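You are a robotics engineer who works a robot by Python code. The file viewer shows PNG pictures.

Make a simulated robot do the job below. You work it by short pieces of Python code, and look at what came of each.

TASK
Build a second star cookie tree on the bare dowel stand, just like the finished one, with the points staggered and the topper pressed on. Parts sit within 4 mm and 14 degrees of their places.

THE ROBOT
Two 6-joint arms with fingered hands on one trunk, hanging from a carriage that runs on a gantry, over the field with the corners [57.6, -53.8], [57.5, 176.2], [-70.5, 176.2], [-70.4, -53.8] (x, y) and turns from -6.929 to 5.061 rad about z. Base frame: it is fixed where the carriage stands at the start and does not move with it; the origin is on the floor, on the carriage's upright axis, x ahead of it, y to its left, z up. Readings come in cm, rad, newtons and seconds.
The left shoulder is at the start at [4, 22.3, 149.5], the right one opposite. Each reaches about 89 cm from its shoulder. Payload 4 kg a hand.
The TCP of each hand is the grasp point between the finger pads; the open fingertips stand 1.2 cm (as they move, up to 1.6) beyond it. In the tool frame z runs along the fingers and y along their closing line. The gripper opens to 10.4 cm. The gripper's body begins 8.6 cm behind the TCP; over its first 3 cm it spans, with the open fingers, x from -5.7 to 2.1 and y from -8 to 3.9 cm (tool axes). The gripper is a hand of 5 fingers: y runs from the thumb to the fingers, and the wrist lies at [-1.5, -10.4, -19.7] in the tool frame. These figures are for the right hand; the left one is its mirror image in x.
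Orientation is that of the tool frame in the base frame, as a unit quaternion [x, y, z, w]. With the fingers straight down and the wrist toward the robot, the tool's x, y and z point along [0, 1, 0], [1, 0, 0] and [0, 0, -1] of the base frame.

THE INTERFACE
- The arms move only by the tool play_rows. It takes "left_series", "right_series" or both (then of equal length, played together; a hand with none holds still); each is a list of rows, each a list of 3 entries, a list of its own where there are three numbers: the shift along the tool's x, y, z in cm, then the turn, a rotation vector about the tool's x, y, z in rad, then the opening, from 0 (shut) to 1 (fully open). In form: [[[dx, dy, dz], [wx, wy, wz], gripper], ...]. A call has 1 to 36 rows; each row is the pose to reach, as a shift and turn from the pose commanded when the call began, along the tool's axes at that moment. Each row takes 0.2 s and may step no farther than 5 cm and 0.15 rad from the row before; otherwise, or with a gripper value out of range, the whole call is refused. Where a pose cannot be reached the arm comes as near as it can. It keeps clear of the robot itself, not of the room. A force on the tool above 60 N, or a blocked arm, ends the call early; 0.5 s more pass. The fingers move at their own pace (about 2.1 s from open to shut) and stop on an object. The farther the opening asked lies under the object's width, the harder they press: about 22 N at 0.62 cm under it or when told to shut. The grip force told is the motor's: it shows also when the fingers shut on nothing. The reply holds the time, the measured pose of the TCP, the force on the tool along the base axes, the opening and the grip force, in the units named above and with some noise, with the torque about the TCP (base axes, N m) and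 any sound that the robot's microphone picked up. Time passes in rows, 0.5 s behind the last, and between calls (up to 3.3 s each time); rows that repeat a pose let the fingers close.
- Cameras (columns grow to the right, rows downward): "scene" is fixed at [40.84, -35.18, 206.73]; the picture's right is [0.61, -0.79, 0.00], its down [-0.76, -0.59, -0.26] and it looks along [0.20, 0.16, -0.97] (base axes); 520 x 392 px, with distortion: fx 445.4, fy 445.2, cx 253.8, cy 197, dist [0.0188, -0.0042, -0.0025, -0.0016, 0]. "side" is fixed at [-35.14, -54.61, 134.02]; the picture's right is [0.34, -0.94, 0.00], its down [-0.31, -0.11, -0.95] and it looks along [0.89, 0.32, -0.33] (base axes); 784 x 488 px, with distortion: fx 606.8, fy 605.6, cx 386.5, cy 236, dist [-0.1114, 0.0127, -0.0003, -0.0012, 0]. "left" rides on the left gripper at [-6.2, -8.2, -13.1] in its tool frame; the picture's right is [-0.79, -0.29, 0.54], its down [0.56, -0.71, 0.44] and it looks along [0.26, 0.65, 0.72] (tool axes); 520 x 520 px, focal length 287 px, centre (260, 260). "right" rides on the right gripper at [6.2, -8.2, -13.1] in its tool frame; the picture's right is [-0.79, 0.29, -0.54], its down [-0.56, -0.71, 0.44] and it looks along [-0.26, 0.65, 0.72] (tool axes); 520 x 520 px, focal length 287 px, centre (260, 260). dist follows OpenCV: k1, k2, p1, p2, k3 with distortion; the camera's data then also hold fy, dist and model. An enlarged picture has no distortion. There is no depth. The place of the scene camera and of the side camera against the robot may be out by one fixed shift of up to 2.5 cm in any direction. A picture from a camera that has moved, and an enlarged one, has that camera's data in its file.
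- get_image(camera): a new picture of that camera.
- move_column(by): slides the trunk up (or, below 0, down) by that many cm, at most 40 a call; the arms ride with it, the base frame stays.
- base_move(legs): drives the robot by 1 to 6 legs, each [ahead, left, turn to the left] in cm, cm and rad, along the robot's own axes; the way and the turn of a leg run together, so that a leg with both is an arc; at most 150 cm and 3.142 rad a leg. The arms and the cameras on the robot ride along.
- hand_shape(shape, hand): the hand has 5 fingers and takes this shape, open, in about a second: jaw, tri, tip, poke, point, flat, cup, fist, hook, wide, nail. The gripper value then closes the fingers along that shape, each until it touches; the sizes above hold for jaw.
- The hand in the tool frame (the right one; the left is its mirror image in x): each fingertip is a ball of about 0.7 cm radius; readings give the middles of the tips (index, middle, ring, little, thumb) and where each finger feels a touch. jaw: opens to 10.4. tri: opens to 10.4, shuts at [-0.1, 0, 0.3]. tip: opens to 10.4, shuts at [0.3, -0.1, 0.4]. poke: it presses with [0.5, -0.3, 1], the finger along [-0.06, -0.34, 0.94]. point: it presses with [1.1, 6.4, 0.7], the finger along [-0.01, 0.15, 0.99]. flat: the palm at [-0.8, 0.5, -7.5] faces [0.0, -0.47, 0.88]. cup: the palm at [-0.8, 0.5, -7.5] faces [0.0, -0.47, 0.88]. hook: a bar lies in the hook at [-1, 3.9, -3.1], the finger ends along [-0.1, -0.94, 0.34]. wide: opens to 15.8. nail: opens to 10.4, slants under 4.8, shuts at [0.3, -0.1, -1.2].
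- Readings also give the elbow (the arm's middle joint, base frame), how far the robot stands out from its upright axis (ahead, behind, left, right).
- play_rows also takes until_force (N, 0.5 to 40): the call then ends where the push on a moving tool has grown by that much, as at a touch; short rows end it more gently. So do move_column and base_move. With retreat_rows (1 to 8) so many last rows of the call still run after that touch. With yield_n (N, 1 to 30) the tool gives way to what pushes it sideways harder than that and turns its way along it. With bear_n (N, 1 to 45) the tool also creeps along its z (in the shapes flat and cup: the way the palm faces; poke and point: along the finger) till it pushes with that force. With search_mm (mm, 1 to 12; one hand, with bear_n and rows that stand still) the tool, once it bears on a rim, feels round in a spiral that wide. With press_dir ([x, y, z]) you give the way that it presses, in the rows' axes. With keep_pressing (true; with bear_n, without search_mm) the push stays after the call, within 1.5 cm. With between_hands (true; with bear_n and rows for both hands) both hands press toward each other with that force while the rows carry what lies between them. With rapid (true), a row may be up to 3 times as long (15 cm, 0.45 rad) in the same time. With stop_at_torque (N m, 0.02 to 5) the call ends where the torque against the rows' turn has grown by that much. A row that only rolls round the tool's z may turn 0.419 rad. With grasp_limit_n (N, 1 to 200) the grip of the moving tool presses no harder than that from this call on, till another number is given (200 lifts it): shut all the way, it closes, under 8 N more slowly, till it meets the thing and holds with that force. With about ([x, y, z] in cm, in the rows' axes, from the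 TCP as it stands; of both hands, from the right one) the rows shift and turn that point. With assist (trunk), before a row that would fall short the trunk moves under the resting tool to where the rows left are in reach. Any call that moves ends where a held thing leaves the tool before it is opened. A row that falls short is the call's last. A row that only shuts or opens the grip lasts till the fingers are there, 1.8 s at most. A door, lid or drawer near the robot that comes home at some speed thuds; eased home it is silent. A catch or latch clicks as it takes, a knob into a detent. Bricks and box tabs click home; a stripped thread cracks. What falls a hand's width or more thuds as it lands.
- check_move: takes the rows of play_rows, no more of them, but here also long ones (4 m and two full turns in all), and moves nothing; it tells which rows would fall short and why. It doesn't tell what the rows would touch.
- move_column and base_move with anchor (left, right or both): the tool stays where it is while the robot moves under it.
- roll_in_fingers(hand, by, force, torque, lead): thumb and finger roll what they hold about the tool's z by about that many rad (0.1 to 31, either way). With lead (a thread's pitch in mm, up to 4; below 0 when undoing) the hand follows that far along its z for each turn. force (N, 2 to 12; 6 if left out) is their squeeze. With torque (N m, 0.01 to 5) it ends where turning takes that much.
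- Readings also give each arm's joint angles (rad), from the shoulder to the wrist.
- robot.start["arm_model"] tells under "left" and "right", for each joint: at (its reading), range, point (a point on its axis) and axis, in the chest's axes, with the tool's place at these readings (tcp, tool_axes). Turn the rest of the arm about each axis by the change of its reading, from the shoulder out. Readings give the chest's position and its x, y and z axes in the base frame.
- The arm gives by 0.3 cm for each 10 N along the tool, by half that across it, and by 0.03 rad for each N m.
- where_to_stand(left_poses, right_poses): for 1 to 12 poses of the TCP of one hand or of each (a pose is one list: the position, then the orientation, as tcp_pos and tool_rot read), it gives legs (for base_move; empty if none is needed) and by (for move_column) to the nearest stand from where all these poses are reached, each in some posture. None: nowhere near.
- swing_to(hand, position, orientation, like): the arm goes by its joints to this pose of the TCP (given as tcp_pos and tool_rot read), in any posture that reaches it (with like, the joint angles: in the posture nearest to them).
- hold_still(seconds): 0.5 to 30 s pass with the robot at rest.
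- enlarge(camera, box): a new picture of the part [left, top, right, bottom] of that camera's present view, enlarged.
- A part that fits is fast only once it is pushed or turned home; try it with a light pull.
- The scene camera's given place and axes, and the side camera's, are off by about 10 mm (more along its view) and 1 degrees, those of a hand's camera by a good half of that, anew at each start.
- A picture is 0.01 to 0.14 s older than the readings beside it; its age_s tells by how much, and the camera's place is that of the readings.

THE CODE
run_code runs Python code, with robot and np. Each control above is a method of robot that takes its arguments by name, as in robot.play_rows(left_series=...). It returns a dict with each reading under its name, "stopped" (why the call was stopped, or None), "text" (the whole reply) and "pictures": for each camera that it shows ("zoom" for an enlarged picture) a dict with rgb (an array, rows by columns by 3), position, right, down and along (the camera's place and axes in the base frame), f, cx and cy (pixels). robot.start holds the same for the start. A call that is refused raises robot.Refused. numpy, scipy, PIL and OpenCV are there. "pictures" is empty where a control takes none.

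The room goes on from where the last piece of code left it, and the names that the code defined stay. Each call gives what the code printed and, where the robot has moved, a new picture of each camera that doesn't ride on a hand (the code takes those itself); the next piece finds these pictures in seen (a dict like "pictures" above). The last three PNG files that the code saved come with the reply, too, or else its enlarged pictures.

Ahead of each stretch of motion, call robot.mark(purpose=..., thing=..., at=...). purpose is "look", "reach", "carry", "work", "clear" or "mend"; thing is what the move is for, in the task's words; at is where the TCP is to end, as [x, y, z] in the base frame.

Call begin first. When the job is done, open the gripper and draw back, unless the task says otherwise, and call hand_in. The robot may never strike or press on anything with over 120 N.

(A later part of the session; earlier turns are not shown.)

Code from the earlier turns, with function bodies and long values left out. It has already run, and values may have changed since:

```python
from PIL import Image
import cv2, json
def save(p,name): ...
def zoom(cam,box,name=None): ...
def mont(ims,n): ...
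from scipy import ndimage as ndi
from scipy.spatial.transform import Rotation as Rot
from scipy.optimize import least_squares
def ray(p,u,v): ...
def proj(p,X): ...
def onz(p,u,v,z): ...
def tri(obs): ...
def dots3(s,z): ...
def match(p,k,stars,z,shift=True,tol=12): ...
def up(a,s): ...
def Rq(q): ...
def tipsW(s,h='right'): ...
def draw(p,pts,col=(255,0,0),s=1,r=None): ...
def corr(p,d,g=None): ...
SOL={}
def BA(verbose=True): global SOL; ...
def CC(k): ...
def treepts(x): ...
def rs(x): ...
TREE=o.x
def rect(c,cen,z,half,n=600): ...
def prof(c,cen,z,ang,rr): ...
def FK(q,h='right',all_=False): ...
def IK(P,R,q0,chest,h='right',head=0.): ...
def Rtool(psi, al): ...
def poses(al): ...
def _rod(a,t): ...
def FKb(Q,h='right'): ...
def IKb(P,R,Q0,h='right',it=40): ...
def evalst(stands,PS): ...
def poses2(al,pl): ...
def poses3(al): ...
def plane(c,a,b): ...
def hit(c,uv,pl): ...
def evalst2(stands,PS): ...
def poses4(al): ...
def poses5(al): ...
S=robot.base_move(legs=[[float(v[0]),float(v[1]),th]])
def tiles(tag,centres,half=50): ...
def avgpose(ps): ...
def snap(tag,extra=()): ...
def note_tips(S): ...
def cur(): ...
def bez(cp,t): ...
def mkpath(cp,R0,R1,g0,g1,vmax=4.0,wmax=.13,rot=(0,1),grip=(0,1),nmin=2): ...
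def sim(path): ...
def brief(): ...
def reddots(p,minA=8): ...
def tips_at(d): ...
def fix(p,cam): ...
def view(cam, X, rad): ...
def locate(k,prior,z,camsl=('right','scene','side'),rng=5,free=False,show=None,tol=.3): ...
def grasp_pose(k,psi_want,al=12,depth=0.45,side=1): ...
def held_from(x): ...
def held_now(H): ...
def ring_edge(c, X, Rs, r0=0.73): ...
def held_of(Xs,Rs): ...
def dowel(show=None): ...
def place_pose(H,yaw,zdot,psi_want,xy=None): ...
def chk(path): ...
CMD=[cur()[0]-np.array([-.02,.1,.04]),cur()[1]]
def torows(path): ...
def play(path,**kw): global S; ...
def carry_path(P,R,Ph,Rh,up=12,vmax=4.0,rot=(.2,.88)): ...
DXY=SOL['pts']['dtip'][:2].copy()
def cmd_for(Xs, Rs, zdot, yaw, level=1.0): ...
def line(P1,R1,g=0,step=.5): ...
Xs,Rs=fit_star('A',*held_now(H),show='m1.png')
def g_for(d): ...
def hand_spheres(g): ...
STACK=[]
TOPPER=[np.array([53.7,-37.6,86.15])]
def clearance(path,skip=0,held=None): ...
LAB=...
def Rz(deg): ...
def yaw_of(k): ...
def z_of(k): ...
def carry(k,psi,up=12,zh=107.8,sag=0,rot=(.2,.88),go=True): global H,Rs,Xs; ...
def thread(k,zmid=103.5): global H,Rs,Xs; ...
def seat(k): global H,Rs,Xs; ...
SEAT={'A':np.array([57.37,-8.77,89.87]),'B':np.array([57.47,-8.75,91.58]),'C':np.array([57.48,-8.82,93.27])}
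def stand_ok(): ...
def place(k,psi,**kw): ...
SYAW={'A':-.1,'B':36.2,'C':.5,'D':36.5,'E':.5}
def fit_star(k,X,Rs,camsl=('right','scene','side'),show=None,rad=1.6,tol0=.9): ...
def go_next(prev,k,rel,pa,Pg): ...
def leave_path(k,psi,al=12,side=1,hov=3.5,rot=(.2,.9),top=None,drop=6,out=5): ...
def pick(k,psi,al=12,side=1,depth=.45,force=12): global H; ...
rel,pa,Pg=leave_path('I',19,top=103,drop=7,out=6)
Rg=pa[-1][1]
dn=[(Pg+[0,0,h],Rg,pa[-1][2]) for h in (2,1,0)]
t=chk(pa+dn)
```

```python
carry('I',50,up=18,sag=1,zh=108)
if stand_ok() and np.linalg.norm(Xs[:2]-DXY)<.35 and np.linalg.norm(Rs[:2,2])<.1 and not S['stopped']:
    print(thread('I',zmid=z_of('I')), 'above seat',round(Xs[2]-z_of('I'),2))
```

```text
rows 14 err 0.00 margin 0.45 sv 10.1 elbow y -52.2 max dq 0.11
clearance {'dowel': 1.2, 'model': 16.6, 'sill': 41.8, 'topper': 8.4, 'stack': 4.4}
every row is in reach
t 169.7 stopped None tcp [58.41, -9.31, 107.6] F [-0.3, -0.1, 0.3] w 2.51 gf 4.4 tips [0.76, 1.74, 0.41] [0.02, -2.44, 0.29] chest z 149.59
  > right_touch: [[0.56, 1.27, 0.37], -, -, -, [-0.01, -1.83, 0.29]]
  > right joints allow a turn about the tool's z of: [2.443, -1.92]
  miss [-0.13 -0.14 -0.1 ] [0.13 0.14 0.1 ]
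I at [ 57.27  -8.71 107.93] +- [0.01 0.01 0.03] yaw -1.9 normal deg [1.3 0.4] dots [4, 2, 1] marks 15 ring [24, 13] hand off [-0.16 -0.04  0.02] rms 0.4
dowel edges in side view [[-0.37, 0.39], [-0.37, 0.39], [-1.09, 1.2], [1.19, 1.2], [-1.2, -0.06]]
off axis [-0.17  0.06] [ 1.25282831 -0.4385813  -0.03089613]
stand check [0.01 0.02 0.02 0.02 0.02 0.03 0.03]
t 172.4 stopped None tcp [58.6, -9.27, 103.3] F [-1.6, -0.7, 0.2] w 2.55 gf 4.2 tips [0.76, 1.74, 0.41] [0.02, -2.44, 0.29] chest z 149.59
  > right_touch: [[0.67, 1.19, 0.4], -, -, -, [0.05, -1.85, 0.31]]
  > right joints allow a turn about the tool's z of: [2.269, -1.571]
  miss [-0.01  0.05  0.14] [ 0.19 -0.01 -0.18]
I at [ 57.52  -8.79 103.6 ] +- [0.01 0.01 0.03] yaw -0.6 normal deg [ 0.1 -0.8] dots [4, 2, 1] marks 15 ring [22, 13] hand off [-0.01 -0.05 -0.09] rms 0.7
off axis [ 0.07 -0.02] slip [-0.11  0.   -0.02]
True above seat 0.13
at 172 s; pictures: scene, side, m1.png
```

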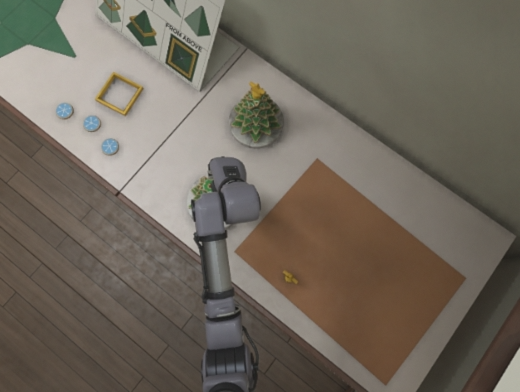

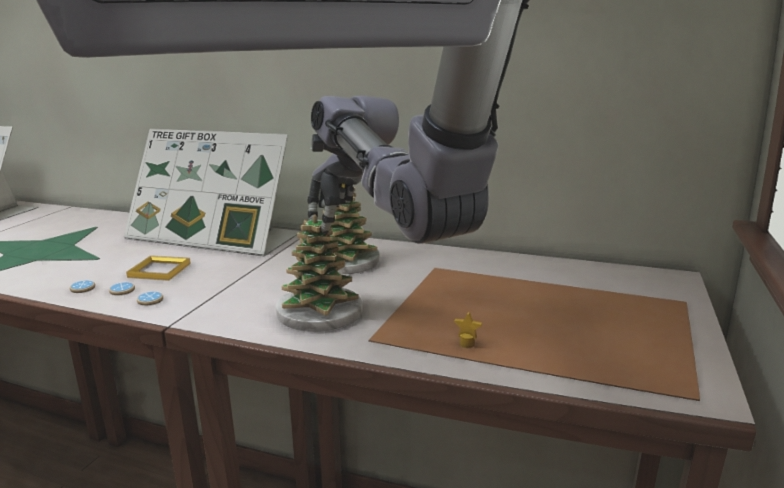

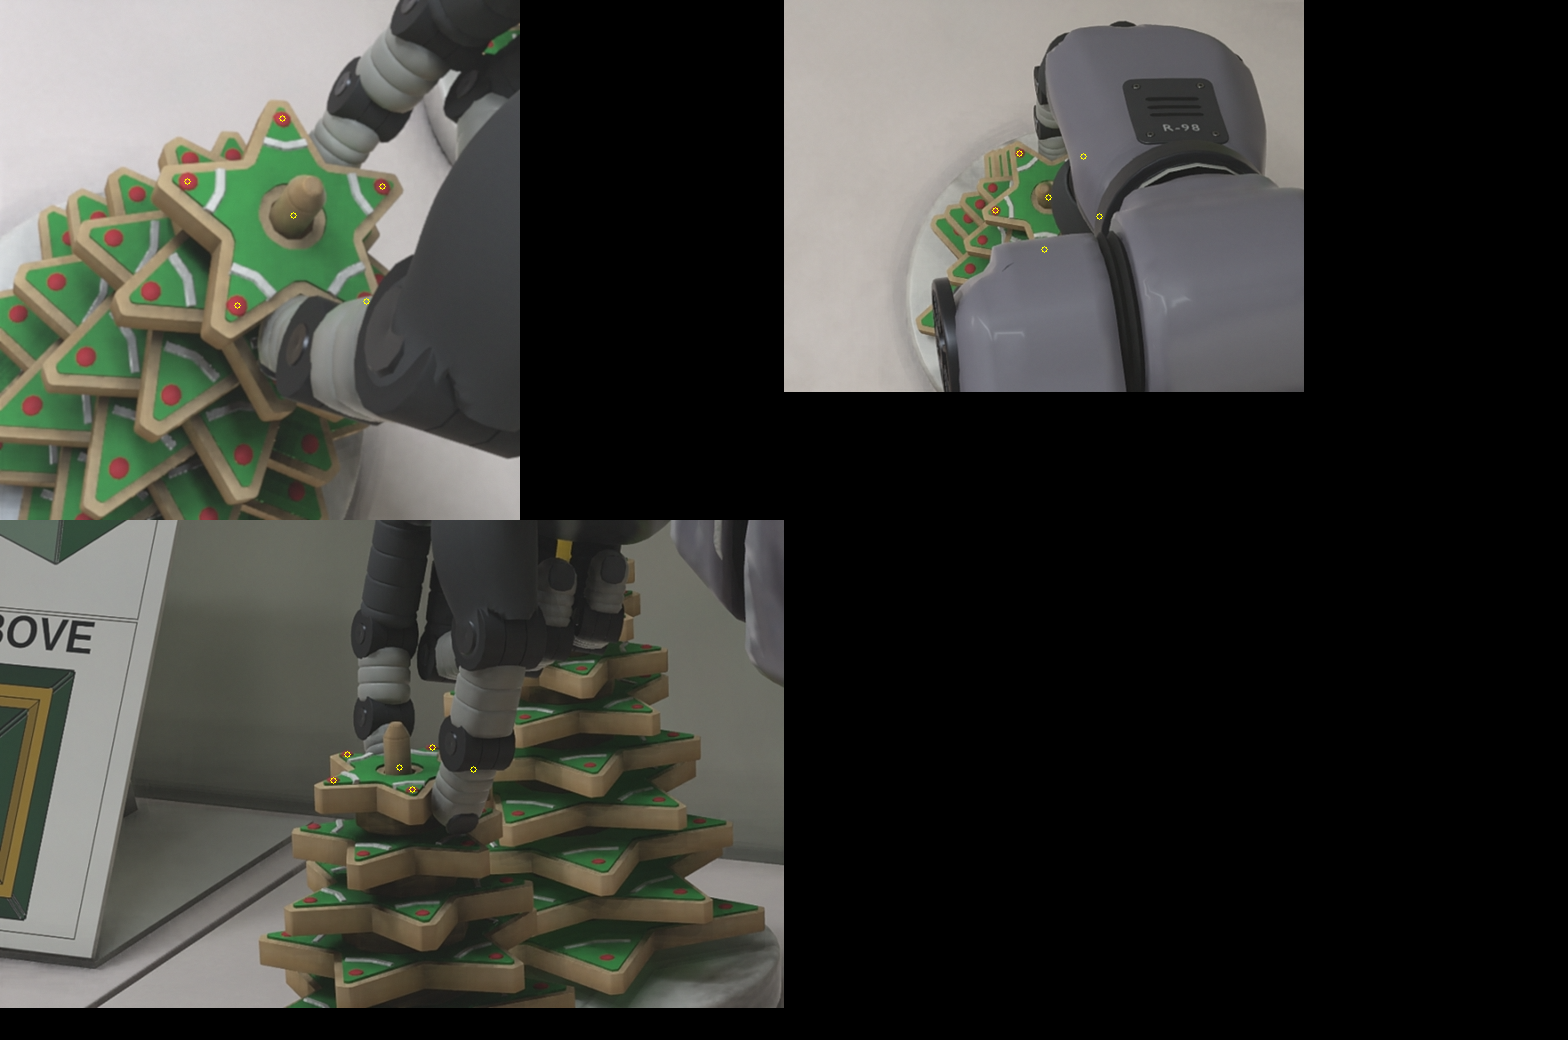

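```python
def ymask(p):
    a=ndi.gaussian_filter(p['rgb'].astype(float),(.6,.6,0)); R,G,B=a[...,0],a[...,1],a[...,2]
    s=(G-B)/(G+B+1)
    m=(s>.33)&(R>G*.97)&(G>.66*R)&(R>30)
    m=ndi.binary_opening(m,iterations=2); return ndi.binary_fill_holes(m)
def contour(p,X,rad=3.6,step=4):
    m=ymask(p); lab,n=ndi.label(m); q=proj(p,X); rp=rad*p['f']/((X-p['position'])@p['along'])
    cs,_=cv2.findContours(m.astype(np.uint8),cv2.RETR_EXTERNAL,cv2.CHAIN_APPROX_NONE); out=[]
    for c in cs:
        if len(c)<40: continue
        c=c[::step,0].astype(float)+.5; H_,W_=m.shape
        out+=[u for u in c if np.linalg.norm(u-q)<rp and 2<u[0]<W_-2 and 2<u[1]<H_-2]
    return np.array(out).reshape(-1,2)
def tpieces(sh):
    rc,hc,hcap,zc,Rt,ri,th,tw=sh; a=np.linspace(0,2*np.pi,28,endpoint=False); cir=np.stack([np.cos(a),np.sin(a),0*a],1)
    P=[np.vstack([cir*rc,cir*rc+[0,0,hc],cir*.6+[0,0,hc+hcap]])]
    for i in range(5):
        an=np.pi/2+i*2*np.pi/5; e=np.array([np.cos(an),np.sin(an)]); n=np.array([-e[1],e[0]]); c36,s36=np.cos(np.pi/5),np.sin(np.pi/5)
        k=np.array([-.6*e,ri*(c36*e+s36*n),ri*(c36*e-s36*n),(Rt-.1)*e+tw*n,(Rt-.1)*e-tw*n,Rt*e])
        P.append(np.array([[s*th/2,u,zc+v] for u,v in k for s in (-1,1)]))
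    return P
def sdf(c,pieces,X,R_,pts):
    best=np.full(len(pts),1e9)
    for V in pieces:
        q=proj(c,X+V@R_.T); h=q[cv2.convexHull(q.astype(np.float32),returnPoints=False)[:,0]]
        e=np.roll(h,-1,0)-h; L=np.linalg.norm(e,axis=1)+1e-9; w=pts[:,None]-h[None]
        t=np.clip((w*e).sum(2)/L**2,0,1); d=np.linalg.norm(w-t[...,None]*e,axis=2).min(1)
        cr=e[:,0]*w[...,1]-e[:,1]*w[...,0]; ins=(cr>0).all(1)|(cr<0).all(1)
        best=np.minimum(best,np.where(ins,-d,d))
    return (best+.5)*((X-c['position'])@c['along'])/c['f']
def drawT(c,X,R_,pts=None):
    a=np.ascontiguousarray(c['rgb']).copy()
    for V in tpieces(TSH):
        q=proj(c,X+V@R_.T); cv2.polylines(a,[cv2.convexHull(np.round(q-.5).astype(np.int32))],True,(255,0,255),1)
    if pts is not None:
        for u in pts: a[int(u[1]),int(u[0])]=(0,255,255)
    return cv2.copyMakeBorder(a,0,520-a.shape[0],0,784-a.shape[1],0)
X0=np.array([53.65,-37.55,86.16]); cs=[CC('sdT'),CC('scT'),CC('r0T'),CC('r2x1')]; cp=[contour(c,X0+[0,0,3]) for c in cs]
def rs(x):
    pc=tpieces(x[4:12]); off=[np.zeros(3),np.zeros(3),x[12:15],x[15:18]]
    return np.concatenate([sdf(c,pc,x[:3]+o,Rz(x[3]),p)/.02 for c,p,o in zip(cs,cp,off)]+[x[12:]/.05])
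o=least_squares(rs,[*X0,-2,1.15,1.7,.3,3.45,2.4,1.15,.8,.12,0,0,0,0,0,0],loss='soft_l1',diff_step=None)
TSH=o.x[4:12]; TX=o.x[:3]; TYAW=o.x[3]; print(np.round(o.x,2),np.median(np.abs(o.fun))*.02)
Image.fromarray(mont([drawT(c,TX,Rz(TYAW),p) for c,p in zip(cs,cp)],2)).save('m1.png')
# the model tree's topper
cs2=[CC('treeT'),CC('treeS2')]; XM=np.array([83.5,-2.77,103.5]); cp2=[contour(c,XM+[0,0,3]) for c in cs2]
o2=least_squares(lambda x:np.concatenate([sdf(c,tpieces(TSH),x[:3],Rz(x[3]),p)/.02 for c,p in zip(cs2,cp2)]),[*XM,0],loss='soft_l1'); print('model topper',np.round(o2.x,2))
cT=CC('treeT'); c1=CC('treeS1'); c2=CC('treeS2'); dd=[(c,reddots(c)) for c in (cT,c1,c2)]
def rs(x):
    P=treepts(x);r=[]
    for c,d in dd:
        q=proj(c,P);D=d[:,None,:2]+.5-q[None];j=np.linalg.norm(D,axis=2).argmin(1);r.append(D[np.arange(len(d)),j].ravel())
    return np.concatenate(r)
TREE=least_squares(rs,TREE+[-.25,0,0,.1,0],loss='soft_l1').x; print('model tree',np.round(TREE,3),np.degrees(TREE[2])%72,'top dots z',TREE[3]+8*TREE[4])
```

```text
[ 5.351e+01 -3.757e+01  8.661e+01 -2.890e+00  1.130e+00  1.900e+00
  2.370e+00  3.080e+00  2.390e+00  1.160e+00  7.800e-01  1.300e-01
  4.000e-02  1.000e-02 -2.000e-02  2.000e-02 -1.000e-02  2.000e-02] 0.016983066619624284
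model topper [ 83.37  -2.84 103.85  -1.07]
model tree [83.41  -2.838 -2.512 89.864  1.709] 0.05387561064432589 top dots z 103.53569595244448
at 172 s; pictures: m1.png
```

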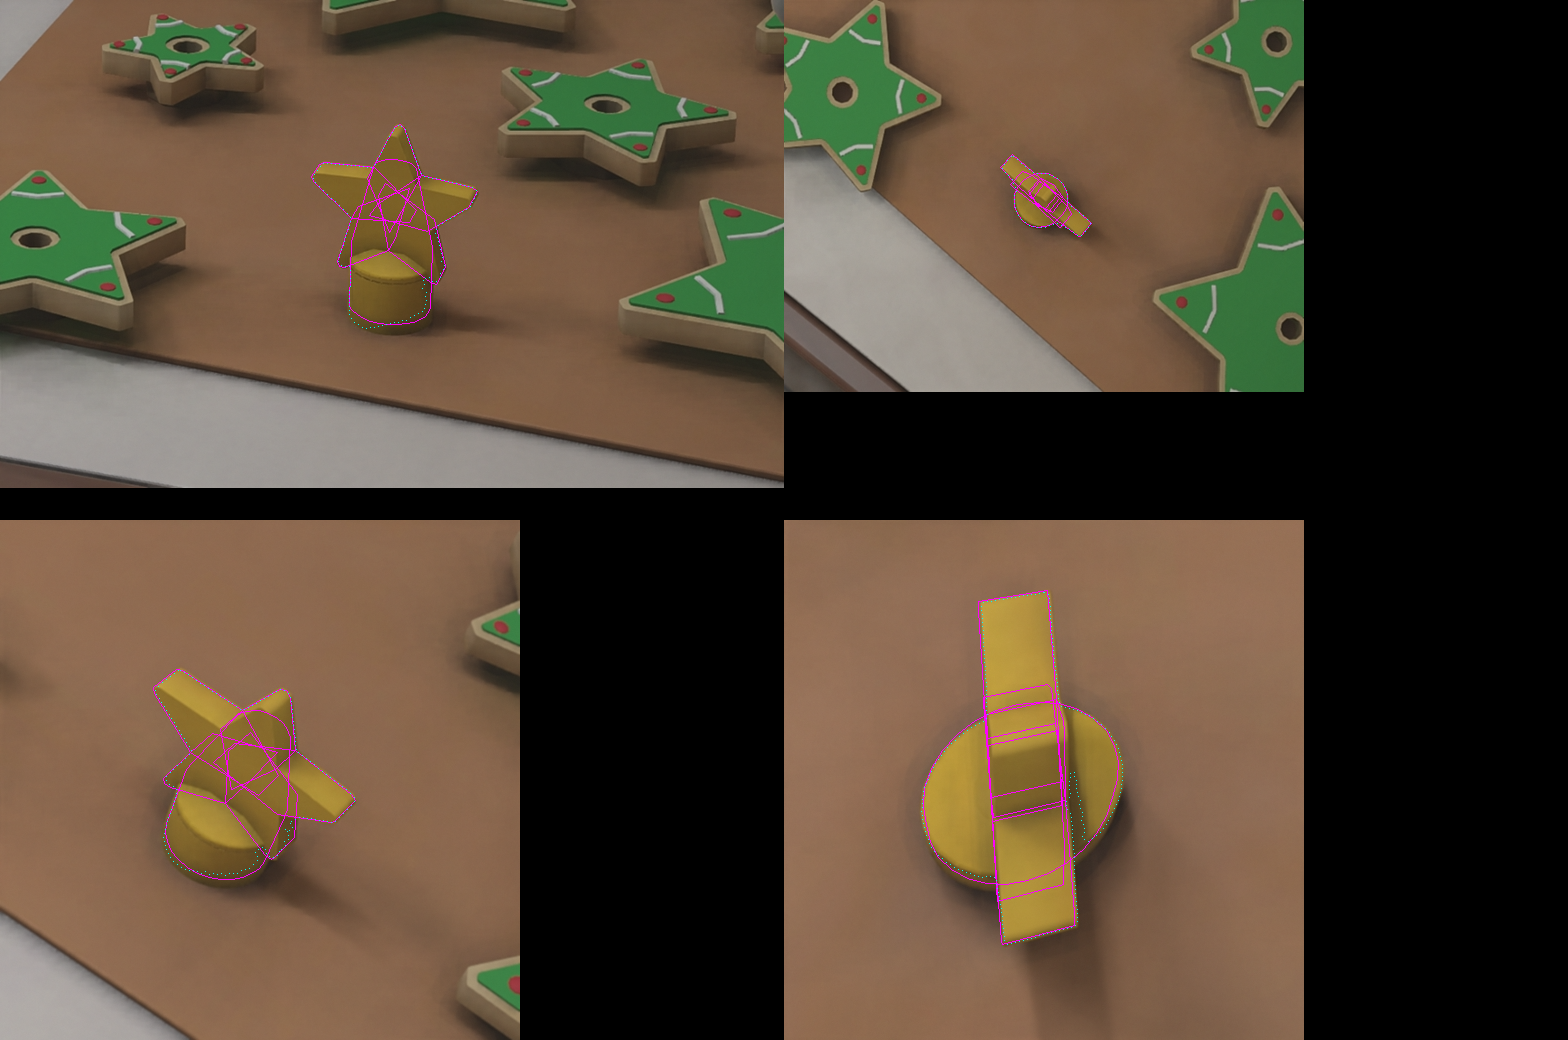

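```python
TSH=np.array([1.14,1.65,.35,3.49,2.39,1.16,.78,.13]); TX=np.array([TX[0],TX[1],86.2]); TOPPER[0]=TX
STACK.append('I'); LAB['T']='topper'
AL=28
def topper_grasp(TX,yaw,pin=np.array([-.15,-.1,.35]),h=3.3):
    R=Rtool(yaw,AL); return TX+[0,0,h]-R@pin,R
Pg,Rg=topper_grasp(TX,TYAW); Pa=Pg+[0,0,6]
P,R=CMD; f=np.array(S['right_fingertips']); g0=g_for(np.linalg.norm(f[0]-f[4])+1.9)
away=-R[:,0]*[1,1,0]; away/=np.linalg.norm(away)
pa=mkpath([P,P+[0,0,4],P+[0,0,5]+7*away,np.r_[.5*(P+Pa)[:2],104],Pa+[0,0,5],Pa],R,Rg,g0,.8,vmax=4.3,rot=(.15,.92),grip=(.2,.9))
rel=[(P,R,g0)]
sim(pa); clearance(pa,skip=2); print(chk(pa+[(Pg,Rg,.3)]))
for dy in (0,1,2):
    Pp,Rp=topper_grasp(np.r_[DXY+[0,dy],106.3],-1)
    print(dy,chk([(Pp+[0,0,3],Rp,0),(Pp,Rp,0),(Pp-[0,0,3.5],Rp,0)]))
```

```text
rows 12 err 0.00 margin 0.46 sv 8.9 elbow y -67.6 max dq 0.21
clearance {'dowel': 3.2, 'model': 17.5, 'sill': 30.1, 'topper': 3.4, 'stack': 2.1}
every row is in reach
0 every row is in reach
1 every row is in reach
2 every row is in reach
at 172 s; pictures: scene, side
```

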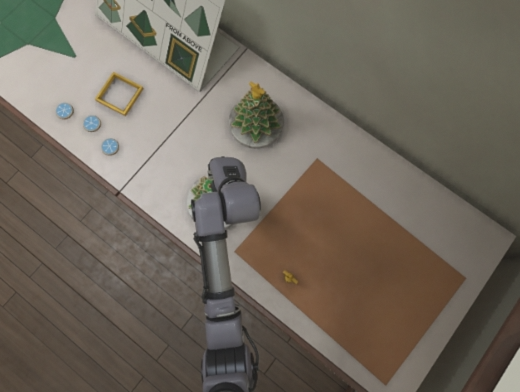

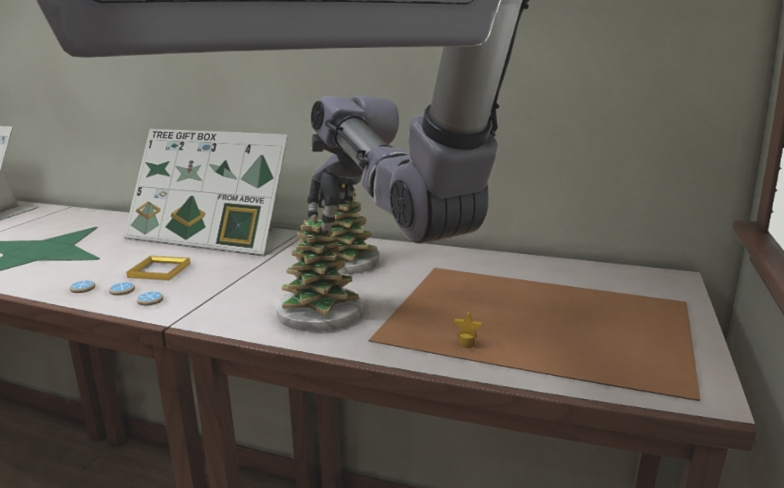

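```python
AL=25
Pp,Rp=topper_grasp(np.r_[DXY+[0,.7],106.3],-1); t=chk([(Pp+[0,0,3],Rp,0),(Pp,Rp,0),(Pp-[0,0,3.5],Rp,0)]); print(t); assert t.startswith('every')
Pg,Rg=topper_grasp(TX,TYAW); Pa=Pg+[0,0,6]
pa=mkpath([P,P+[0,0,4],P+[0,0,5]+7*away,np.r_[.5*(P+Pa)[:2],104],Pa+[0,0,5],Pa],R,Rg,g0,.9,vmax=4.3,rot=(.15,.92),grip=(.2,.95))
go_next('I','T',rel,pa,Pg)
S=robot.hand_shape(shape='tri',hand='right'); brief(); print(S['right_fingertips'])
def fit_top(X,R_,camsl=('right','side','scene'),free=True,show=None,prior=.5):
    cs=[view(c,X+R_@[0,0,2.6],4.2) for c in camsl]; cp=[contour(c,X+R_@[0,0,2.9],rad=4.4) for c in cs]; pc=tpieces(TSH); P0,_=cur()
    LM=np.concatenate([dots3([*SEAT[j][:2],np.radians(SYAW[j]),SOL['stars'][j][3]],SEAT[j][2]) for j in SYAW]); d0=reddots(cs[0])[:,:2]+.5
    def cam(i,x):
        c=cs[i]
        if camsl[i]!='right': return c
        q=dict(c); Rr=Rot.from_rotvec(x[9:12]).as_matrix(); q['position']=P0+x[6:9]+Rr@(c['position']-P0)
        for a in ('right','down','along'): q[a]=Rr@c[a]
        return q
    def pose(x): return X+x[:3],Rot.from_rotvec(x[3:6]).as_matrix()@R_
    x=np.zeros(12)
    for tol in (.6,.3,.15,.08,.06):
        Xt,Rt=pose(x); use=[]; ML=[]
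        for i,p in enumerate(cp):
            d=sdf(cam(i,x),pc,Xt,Rt,p) if len(p) else np.zeros(0); use.append(p[(d>-tol)&(d<2*tol)])
        if camsl[0]=='right':
            c=cam(0,x)
            for uv in d0:
                D=np.linalg.norm(proj(c,LM)-uv,axis=1)*((LM-c['position'])@c['along'])/c['f']
                if D.min()<max(min(tol,.3),.12): ML.append((LM[D.argmin()],uv))
        def rs(x):
            Xt,Rt=pose(x); c=cam(0,x)
            out=[sdf(cam(i,x),pc,Xt,Rt,p)/.05 for i,p in enumerate(use) if len(p)]
            out+=[(proj(c,Y)-uv)*((Y-c['position'])@c['along'])/c['f']/.03 for Y,uv in ML]
            w=np.array([1/prior]*3+[1/.15]*3) if free else np.array([.5,.5,100,500,500,2])
            return np.concatenate(out+[x[:6]*w,x[6:9]/.1,x[9:]/.004])
        o=least_squares(rs,x,loss='cauchy' if tol>.2 else 'soft_l1',x_scale=[1,1,1,.2,.2,.2,1,1,1,.1,.1,.1]); x=o.x
    Xt,Rt=pose(x); sd=np.sqrt(np.diag(np.linalg.inv(o.jac.T@o.jac)))
    print('topper mouth',np.round(Xt,2),'+-',np.round(sd[:3],2),'yaw %.1f'%np.degrees(np.arctan2(Rt[1,0],Rt[0,0])),'axis deg',np.round(np.degrees(Rt[:2,2]),1),'pts',[len(u) for u in use],[len(u) for u in cp],'marks',len(ML),'hand off',np.round(x[6:9],2))
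    if show: Image.fromarray(mont([drawT(cam(i,x),Xt,Rt,use[i]) for i in range(len(cs))],2)).save(show)
    return Xt,Rt,x[6:9]
Xt,Rt,ho=fit_top(TX,Rz(TYAW),free=False,show='m1.png')
```

```text
every row is in reach
t 174.1 stopped None tcp [58.62, -9.27, 103.31] F [0.4, -0.2, -0.5] w 4.71 gf 0.0 tips [0.8, 3.0, 0.48] [0.0, -3.2, 0.35] chest z 149.59
  > left_mean force: [0.05, 0.12, 0.07]
  > right_mean force: [-0.26, -0.07, 0.15]
  > right joints allow a turn about the tool's z of: [2.269, -1.571]
  miss [0.01 0.04 0.11] [ 0.14 -0.01 -0.13]
t 177.0 stopped None tcp [53.78, -37.53, 96.09] F [0.6, 0.8, -0.6] w 9.71 gf 0.0 tips [1.08, 5.21, 0.59] [-0.06, -5.47, 0.35] chest z 149.59
  > right joints allow a turn about the tool's z of: [2.094, -0.524]
  miss [0.17 0.05 0.21] [-0.08 -0.31  0.16]
I at [ 57.52  -8.79 103.45] +- [0.01 0.02 0.07] yaw -0.2 normal deg [-0.1 -0.5] dots [5, 1] marks 0 ring [24] hand off [0. 0. 0.] rms 0.3
t 177.9 stopped None tcp [53.79, -37.5, 96.11] F [-0.1, 0.5, 0.3] w 9.63 gf 0.0 tips [1.13, 5.84, 0.23] [-0.06, -5.86, 0.21] chest z 149.59
[[1.13, 5.84, 0.23], [-0.96, 5.3, 0.45], [-2.65, -0.61, -5.42], [-4.18, -0.92, -6.22], [-0.06, -5.86, 0.21]]
topper mouth [ 53.53 -37.58  86.19] +- [0.01 0.01 0.01] yaw -2.8 axis deg [-0.1  0. ] pts [116, 112, 58] [163, 151, 58] marks 0 hand off [-0.02 -0.06  0.04]
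at 178 s; pictures: scene, side, m1.png
```

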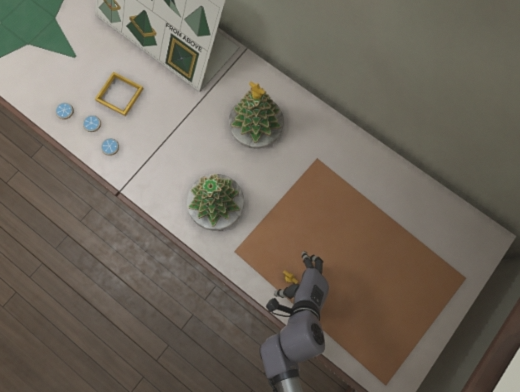

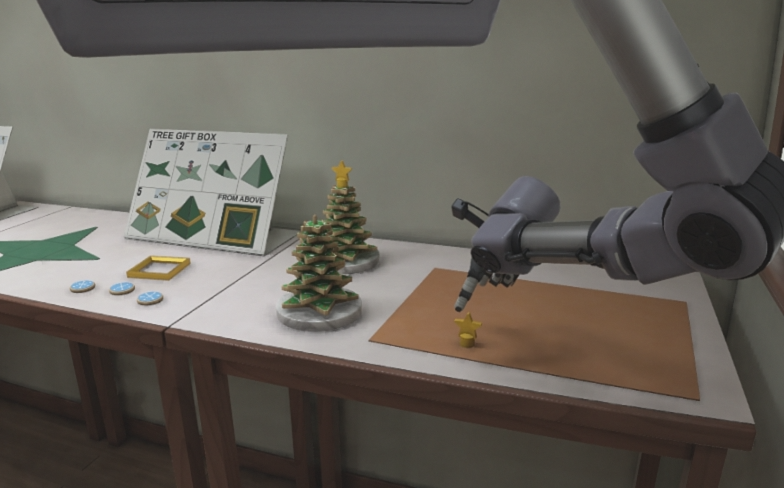

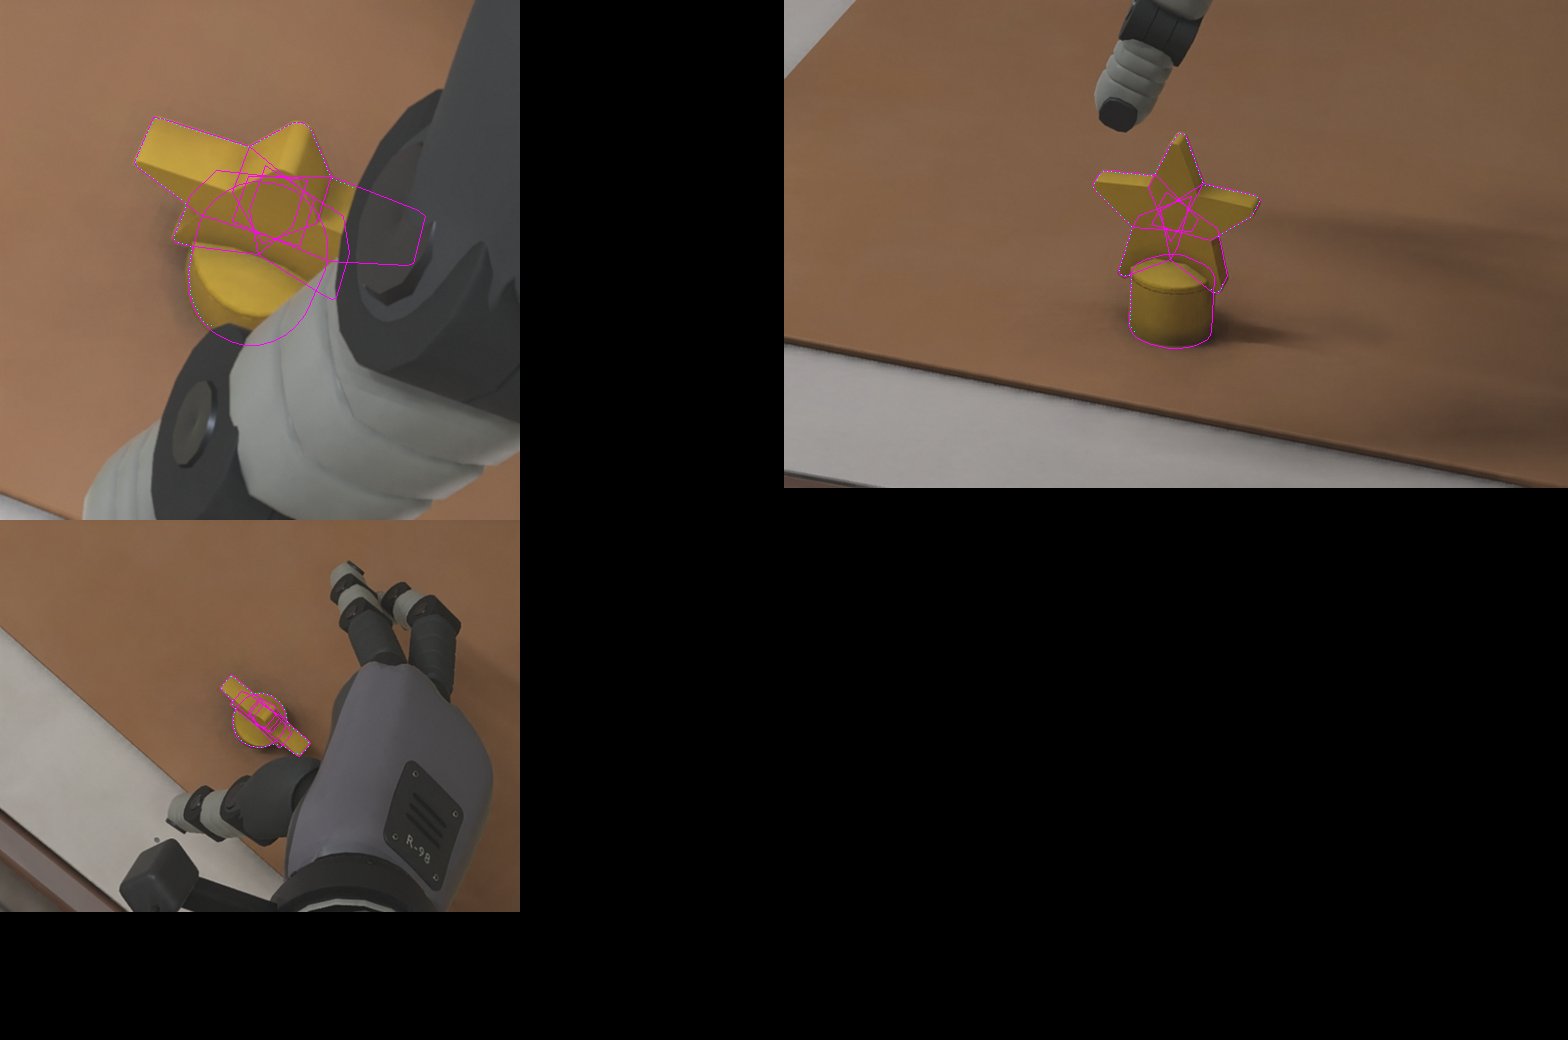

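```python
TX=Xt.copy(); CMD[0]=CMD[0]+.4*(cur()[0]-CMD[0])
Pg,Rg=topper_grasp(TX-ho*[1,1,.5],-2.8,pin=np.array([-.1,-.12,.35]))
robot.mark(purpose='reach',thing='topper',at=np.round(Pg,1).tolist())
pa=mkpath([CMD[0],np.r_[Pg[:2],CMD[0][2]-1.5],Pg],CMD[1],Rg,1,.22,vmax=.7,grip=(0,.8)); play(pa,until_force=5)
Xt,Rt,ho=fit_top(TX,Rz(TYAW),free=False,show='m1.png')
print('tips in the topper frame',np.round((tipsW(S)[[0,1,4]]+ho-Xt)@Rt,2),S['right_fingertips'])
```

```text
t 181.7 stopped None tcp [53.84, -37.66, 89.83] F [0.2, 0.2, -0.3] w 2.16 gf 0.0 tips [0.71, 1.9, 0.34] [-0.03, -1.91, 0.28] chest z 149.59
  > right joints allow a turn about the tool's z of: [2.269, -0.349]
  miss [ 0.17 -0.08  0.  ] [-0.08 -0.31  0.07]
topper mouth [ 53.54 -37.57  86.18] +- [0.01 0.01 0.01] yaw -3.2 axis deg [-0.1  0. ] pts [93, 59, 45] [239, 160, 67] marks 0 hand off [-0.06  0.02  0.17]
tips in the topper frame [[ 2.15  0.75  3.82]
 [ 2.08 -0.81  3.01]
 [-1.66  0.02  3.54]] [[0.71, 1.9, 0.34], [-1.04, 1.82, 0.41], [-2.65, -0.61, -5.42], [-4.18, -0.92, -6.22], [-0.03, -1.91, 0.28]]
at 182 s; pictures: scene, side, m1.png
```

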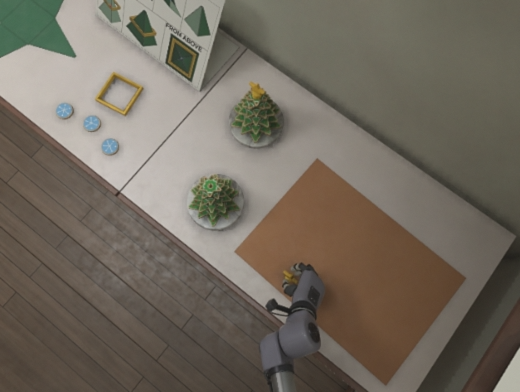

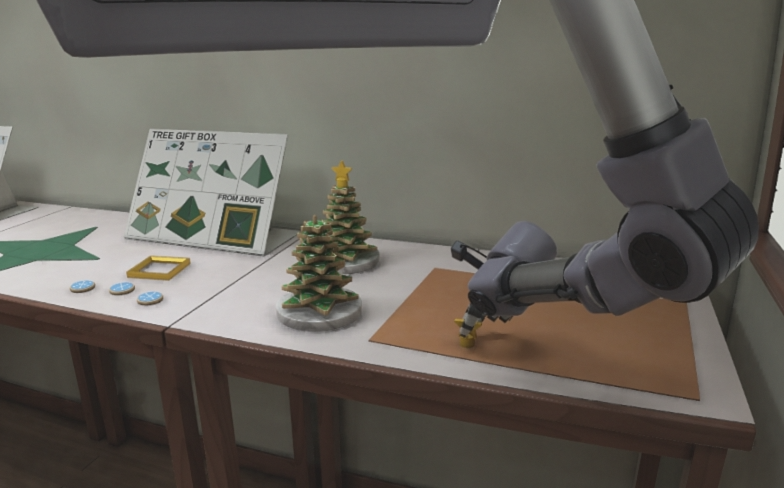

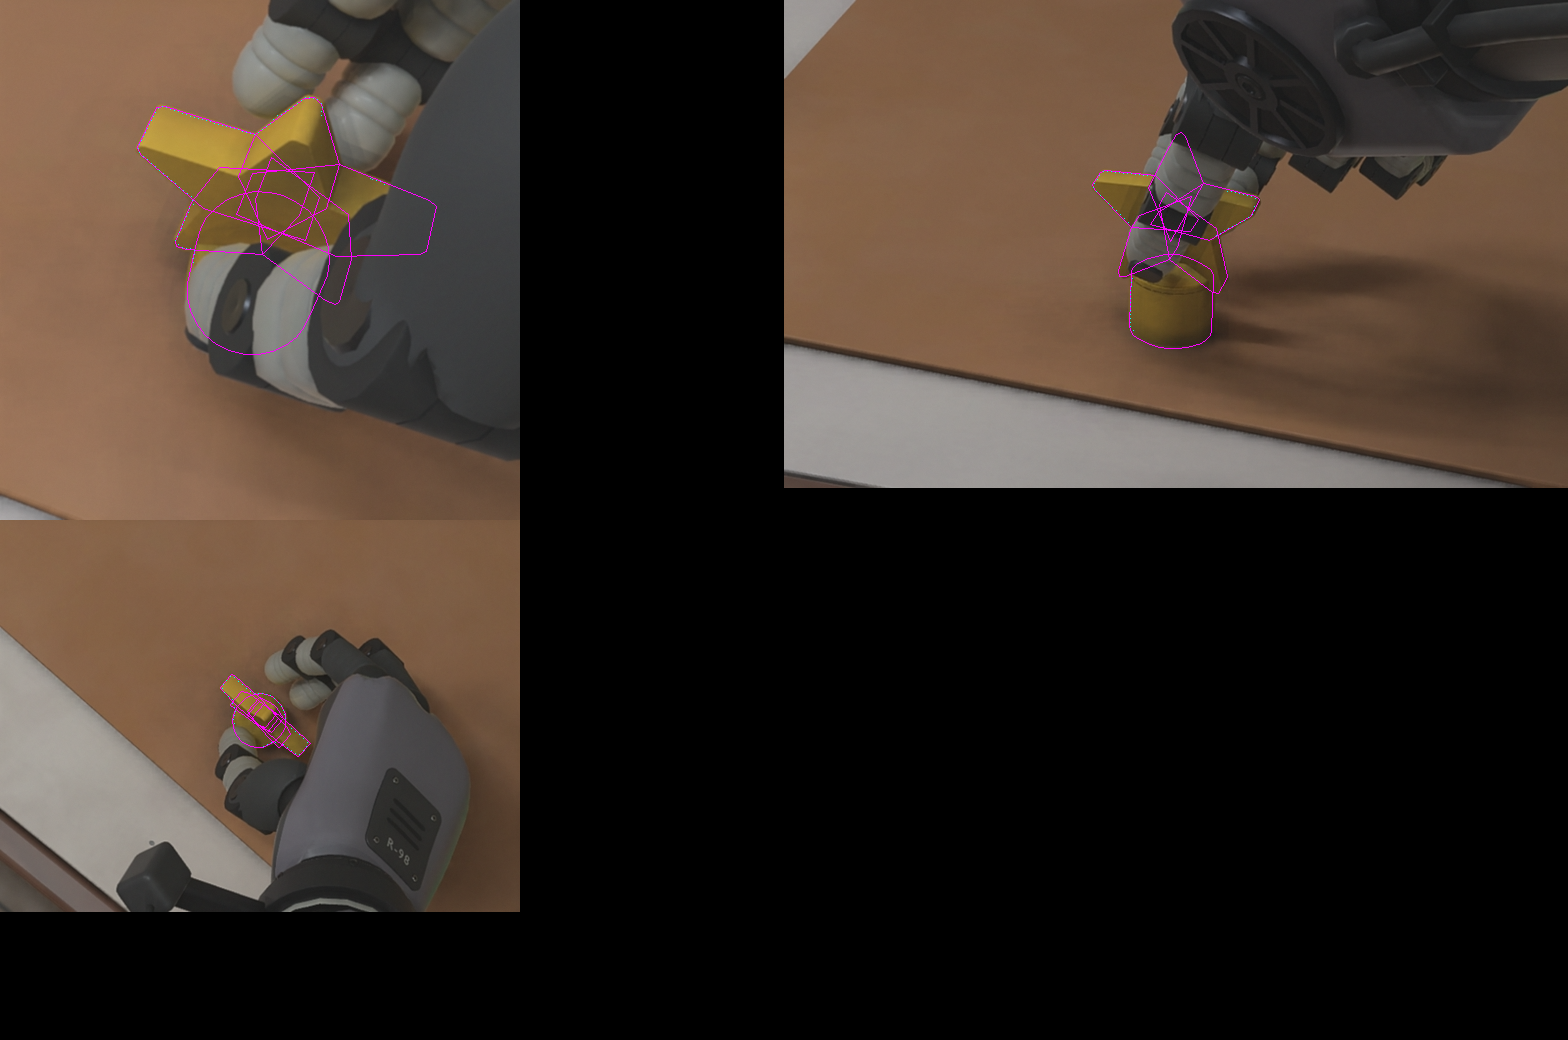

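```python
P1=CMD[0]+[-.2,.03,-.1]
play([(P1,CMD[1],.17),(P1,CMD[1],.13),(P1,CMD[1],0)],grasp_limit_n=20)
Xt,Rt,ho=fit_top(Xt,Rt,show='m1.png'); HT=held_of(Xt,Rt)
print('tips in the topper frame',np.round((tipsW(S)[[0,1,4]]+ho-Xt)@Rt,2))
```

```text
t 183.6 stopped None tcp [53.51, -37.7, 89.71] F [0.5, -0.2, 3.0] w 0.62 gf 19.6 tips [0.54, 0.89, 0.31] [-0.02, -0.78, 0.23] chest z 149.59
  > left_mean force: [0.2, 0.04, -0.04]
  > right_mean force: [0.04, -0.23, 0.74]
  > right_touch: [[0.77, 0.47, 0.19], [-0.99, 0.52, 0.49], -, -, [0.04, -0.2, 0.2]]
  > right joints allow a turn about the tool's z of: [2.269, -0.349]
  miss [-0.   -0.13 -0.02] [-0.06 -0.22  0.05]
topper mouth [ 53.3  -37.52  86.3 ] +- [0.03 0.01 0.01] yaw -2.1 axis deg [ 5.3 -1.2] pts [122, 64, 29] [219, 161, 60] marks 0 hand off [ 0.   -0.03  0.22]
tips in the topper frame [[ 0.78  0.47  3.65]
 [ 0.77 -0.96  3.07]
 [-0.87 -0.06  3.33]]
at 184 s; pictures: scene, side, m1.png
```

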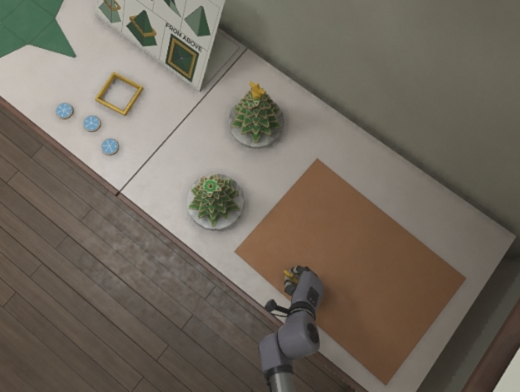

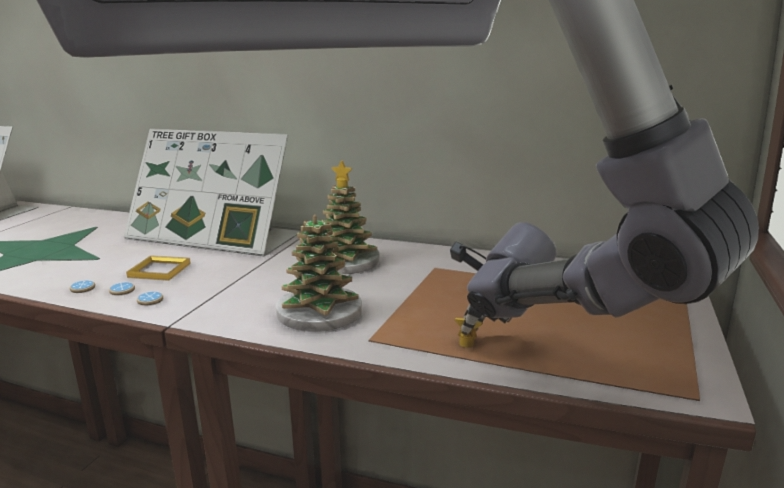

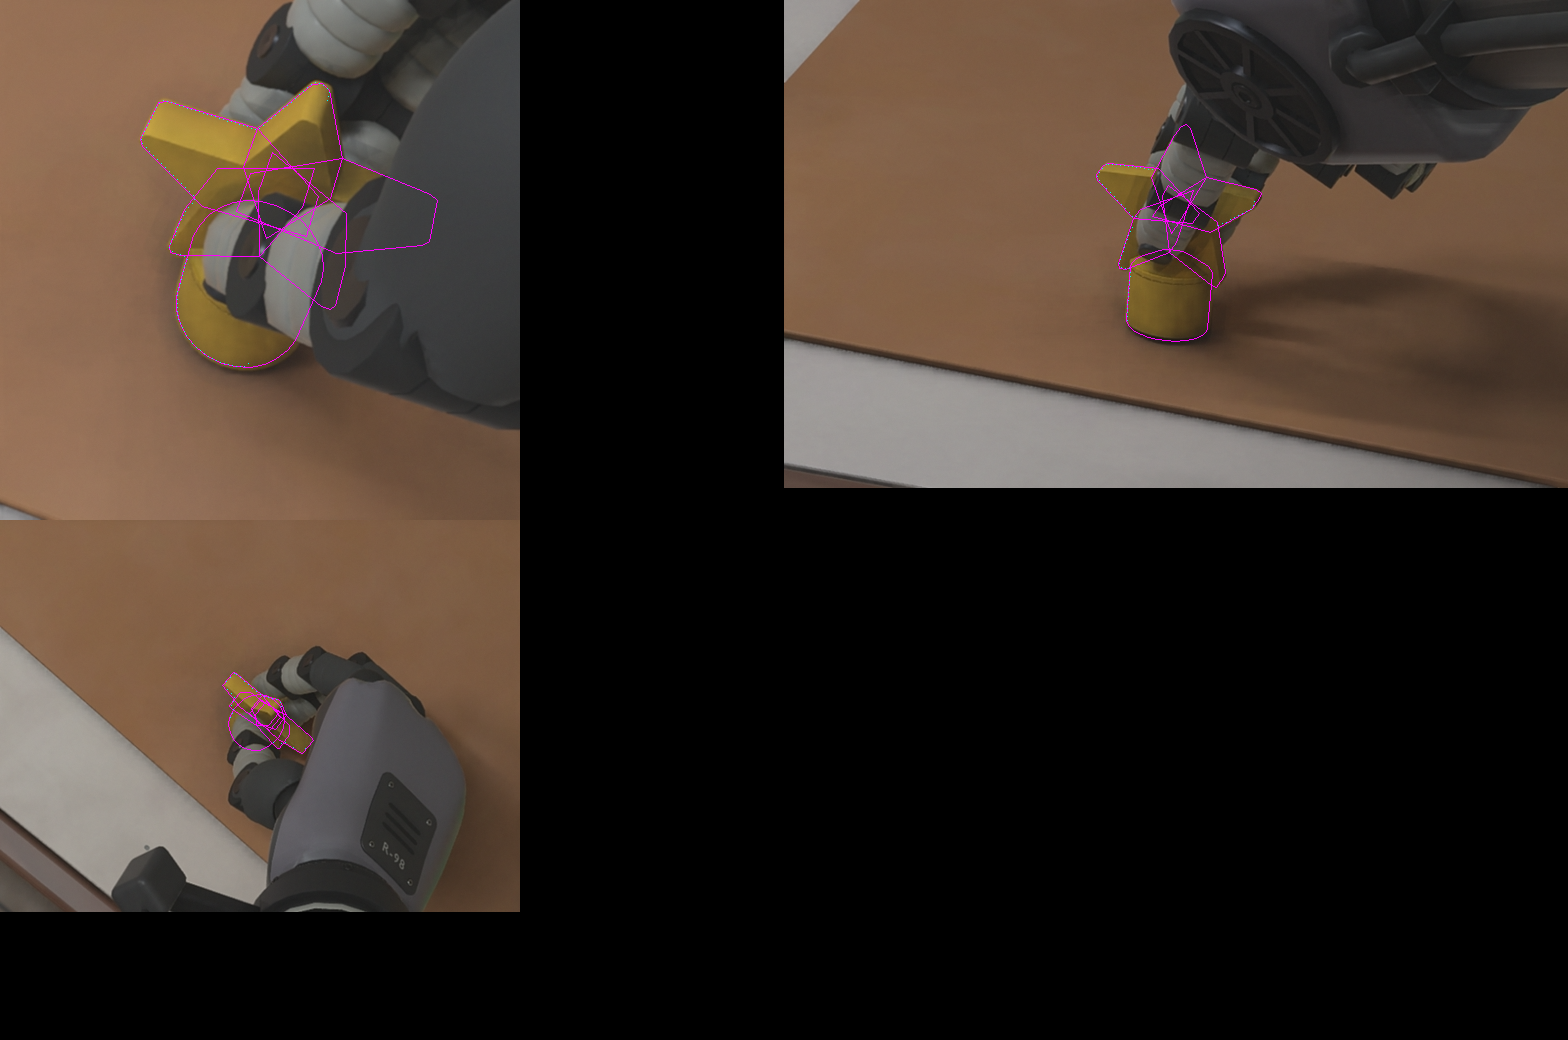

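```python
HT=held_of(Xt-ho*.5,Rt)
def top_pose(HT,z,yaw=-.5):
    R=Rz(yaw)@HT[1].T; return np.r_[DXY,z]-R@HT[0],R
Ph,Rh=top_pose(HT,106.5); Pe,Re=top_pose(HT,103.0); print('lean',np.degrees(np.arcsin(Rh[2,0])))
pa=carry_path(*CMD,Ph,Rh,up=19,rot=(.1,.85)); TOPPER.clear(); sim(pa); clearance(pa,skip=1)
M=np.array([P+R@HT[0] for P,R,g in pa]); print(np.round(np.c_[np.linalg.norm(M[:,:2]-DXY,axis=1),M[:,2]],1).tolist())
t=chk(pa+[(Pe,Re,0)]); print(t); assert t.startswith('every')
robot.mark(purpose='carry',thing='topper',at=np.round(top_pose(HT,103.4)[0],1).tolist())
play(pa); CMD[0]=cur()[0].copy()
Xt,Rt,ho=fit_top(*held_now(HT),show='m1.png'); HT=held_of(Xt,Rt); print('off axis',np.round(Xt[:2]-DXY,2)); stand_ok(); dowel()
```

```text
lean 23.856867241794717
rows 16 err 0.00 margin 0.18 sv 7.8 elbow y -65.9 max dq 0.13
clearance {'dowel': 3.9, 'model': 19.6, 'sill': 31.3, 'stack': 5.4}
[[28.8, 87.3], [28.5, 89.1], [28.1, 91.4], [27.3, 94.2], [26.1, 97.3], [24.4, 100.4], [22.0, 103.4], [19.1, 106.0], [15.8, 108.1], [12.3, 109.5], [8.9, 110.4], [5.6, 110.7], [2.7, 110.4], [0.6, 109.3], [0.0, 107.6], [0.0, 106.5]]
right hand would fall short: row 14, 15, 16, 17 (row 14: the arm would meet the robot's body; short by 2.1 cm and 0.0 rad; another posture of the arm reaches the last pose; with assist the robot looks for a place from which the rows are in reach)
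Traceback (most recent call last):
  File "code68", line 8, in <module>
    t=chk(pa+[(Pe,Re,0)]); print(t); assert t.startswith('every')
                                            ~~~~~~~~~~~~^^^^^^^^^
AssertionError
at 184 s; pictures: scene, side
```

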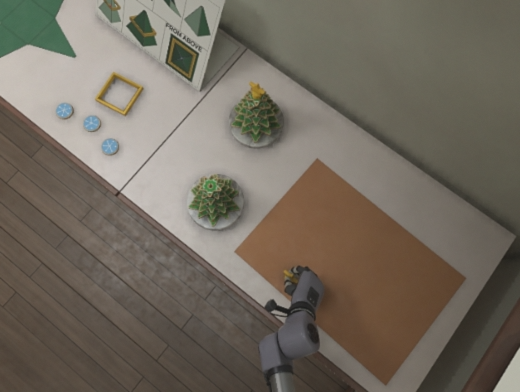

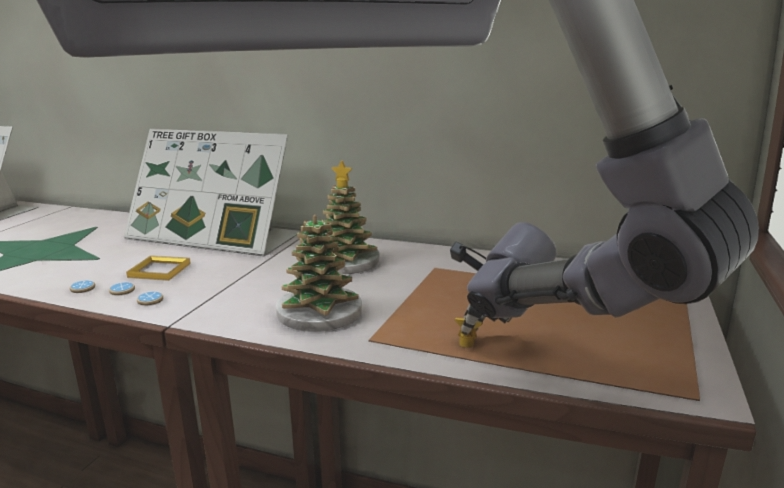

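```python
PS=[('apex',Ph+[0,-1,3.5],Rh),('hover',Ph,Rh),('end',Pe,Re)]
st=[(0,-34,149.56,.802),(0,-34,154.5,.802),(0,-34,149.56,.9),(0,-34,149.56,.95),(0,-34,149.56,1.0)]
Q,e,m,sv,W=evalst2(st,PS)
for s_,a,b in zip(st,m,sv): print(s_,np.round(a,2),np.round(b,1))
for dy in (-1,-2,-3,-4):
    Q,e,m,sv,W=evalst2(st[:1],[('h',Ph+[0,dy,0],Rh)]); print(dy,np.round(m,3),chk([(Ph+[0,dy,0],Rh,0)])[:60])
```

```text
(0, -34, 149.56, 0.802) [0.19 0.19 0.2 ] [12.6 12.3 11.7]
(0, -34, 154.5, 0.802) [0.21 0.21 0.23] [12.2 11.4 10.3]
(0, -34, 149.56, 0.9) [0.32 0.31 0.32] [12.4 12.6 12.1]
(0, -34, 149.56, 0.95) [0.4  0.38 0.38] [12.2 12.6 12.3]
(0, -34, 149.56, 1.0) [0.48 0.45 0.45] [11.8 12.5 12.4]
-1 [[0.202]] every row is in reach
-2 [[0.219]] every row is in reach
-3 [[0.237]] every row is in reach
-4 [[0.256]] every row is in reach
at 184 s; pictures: scene, side
```

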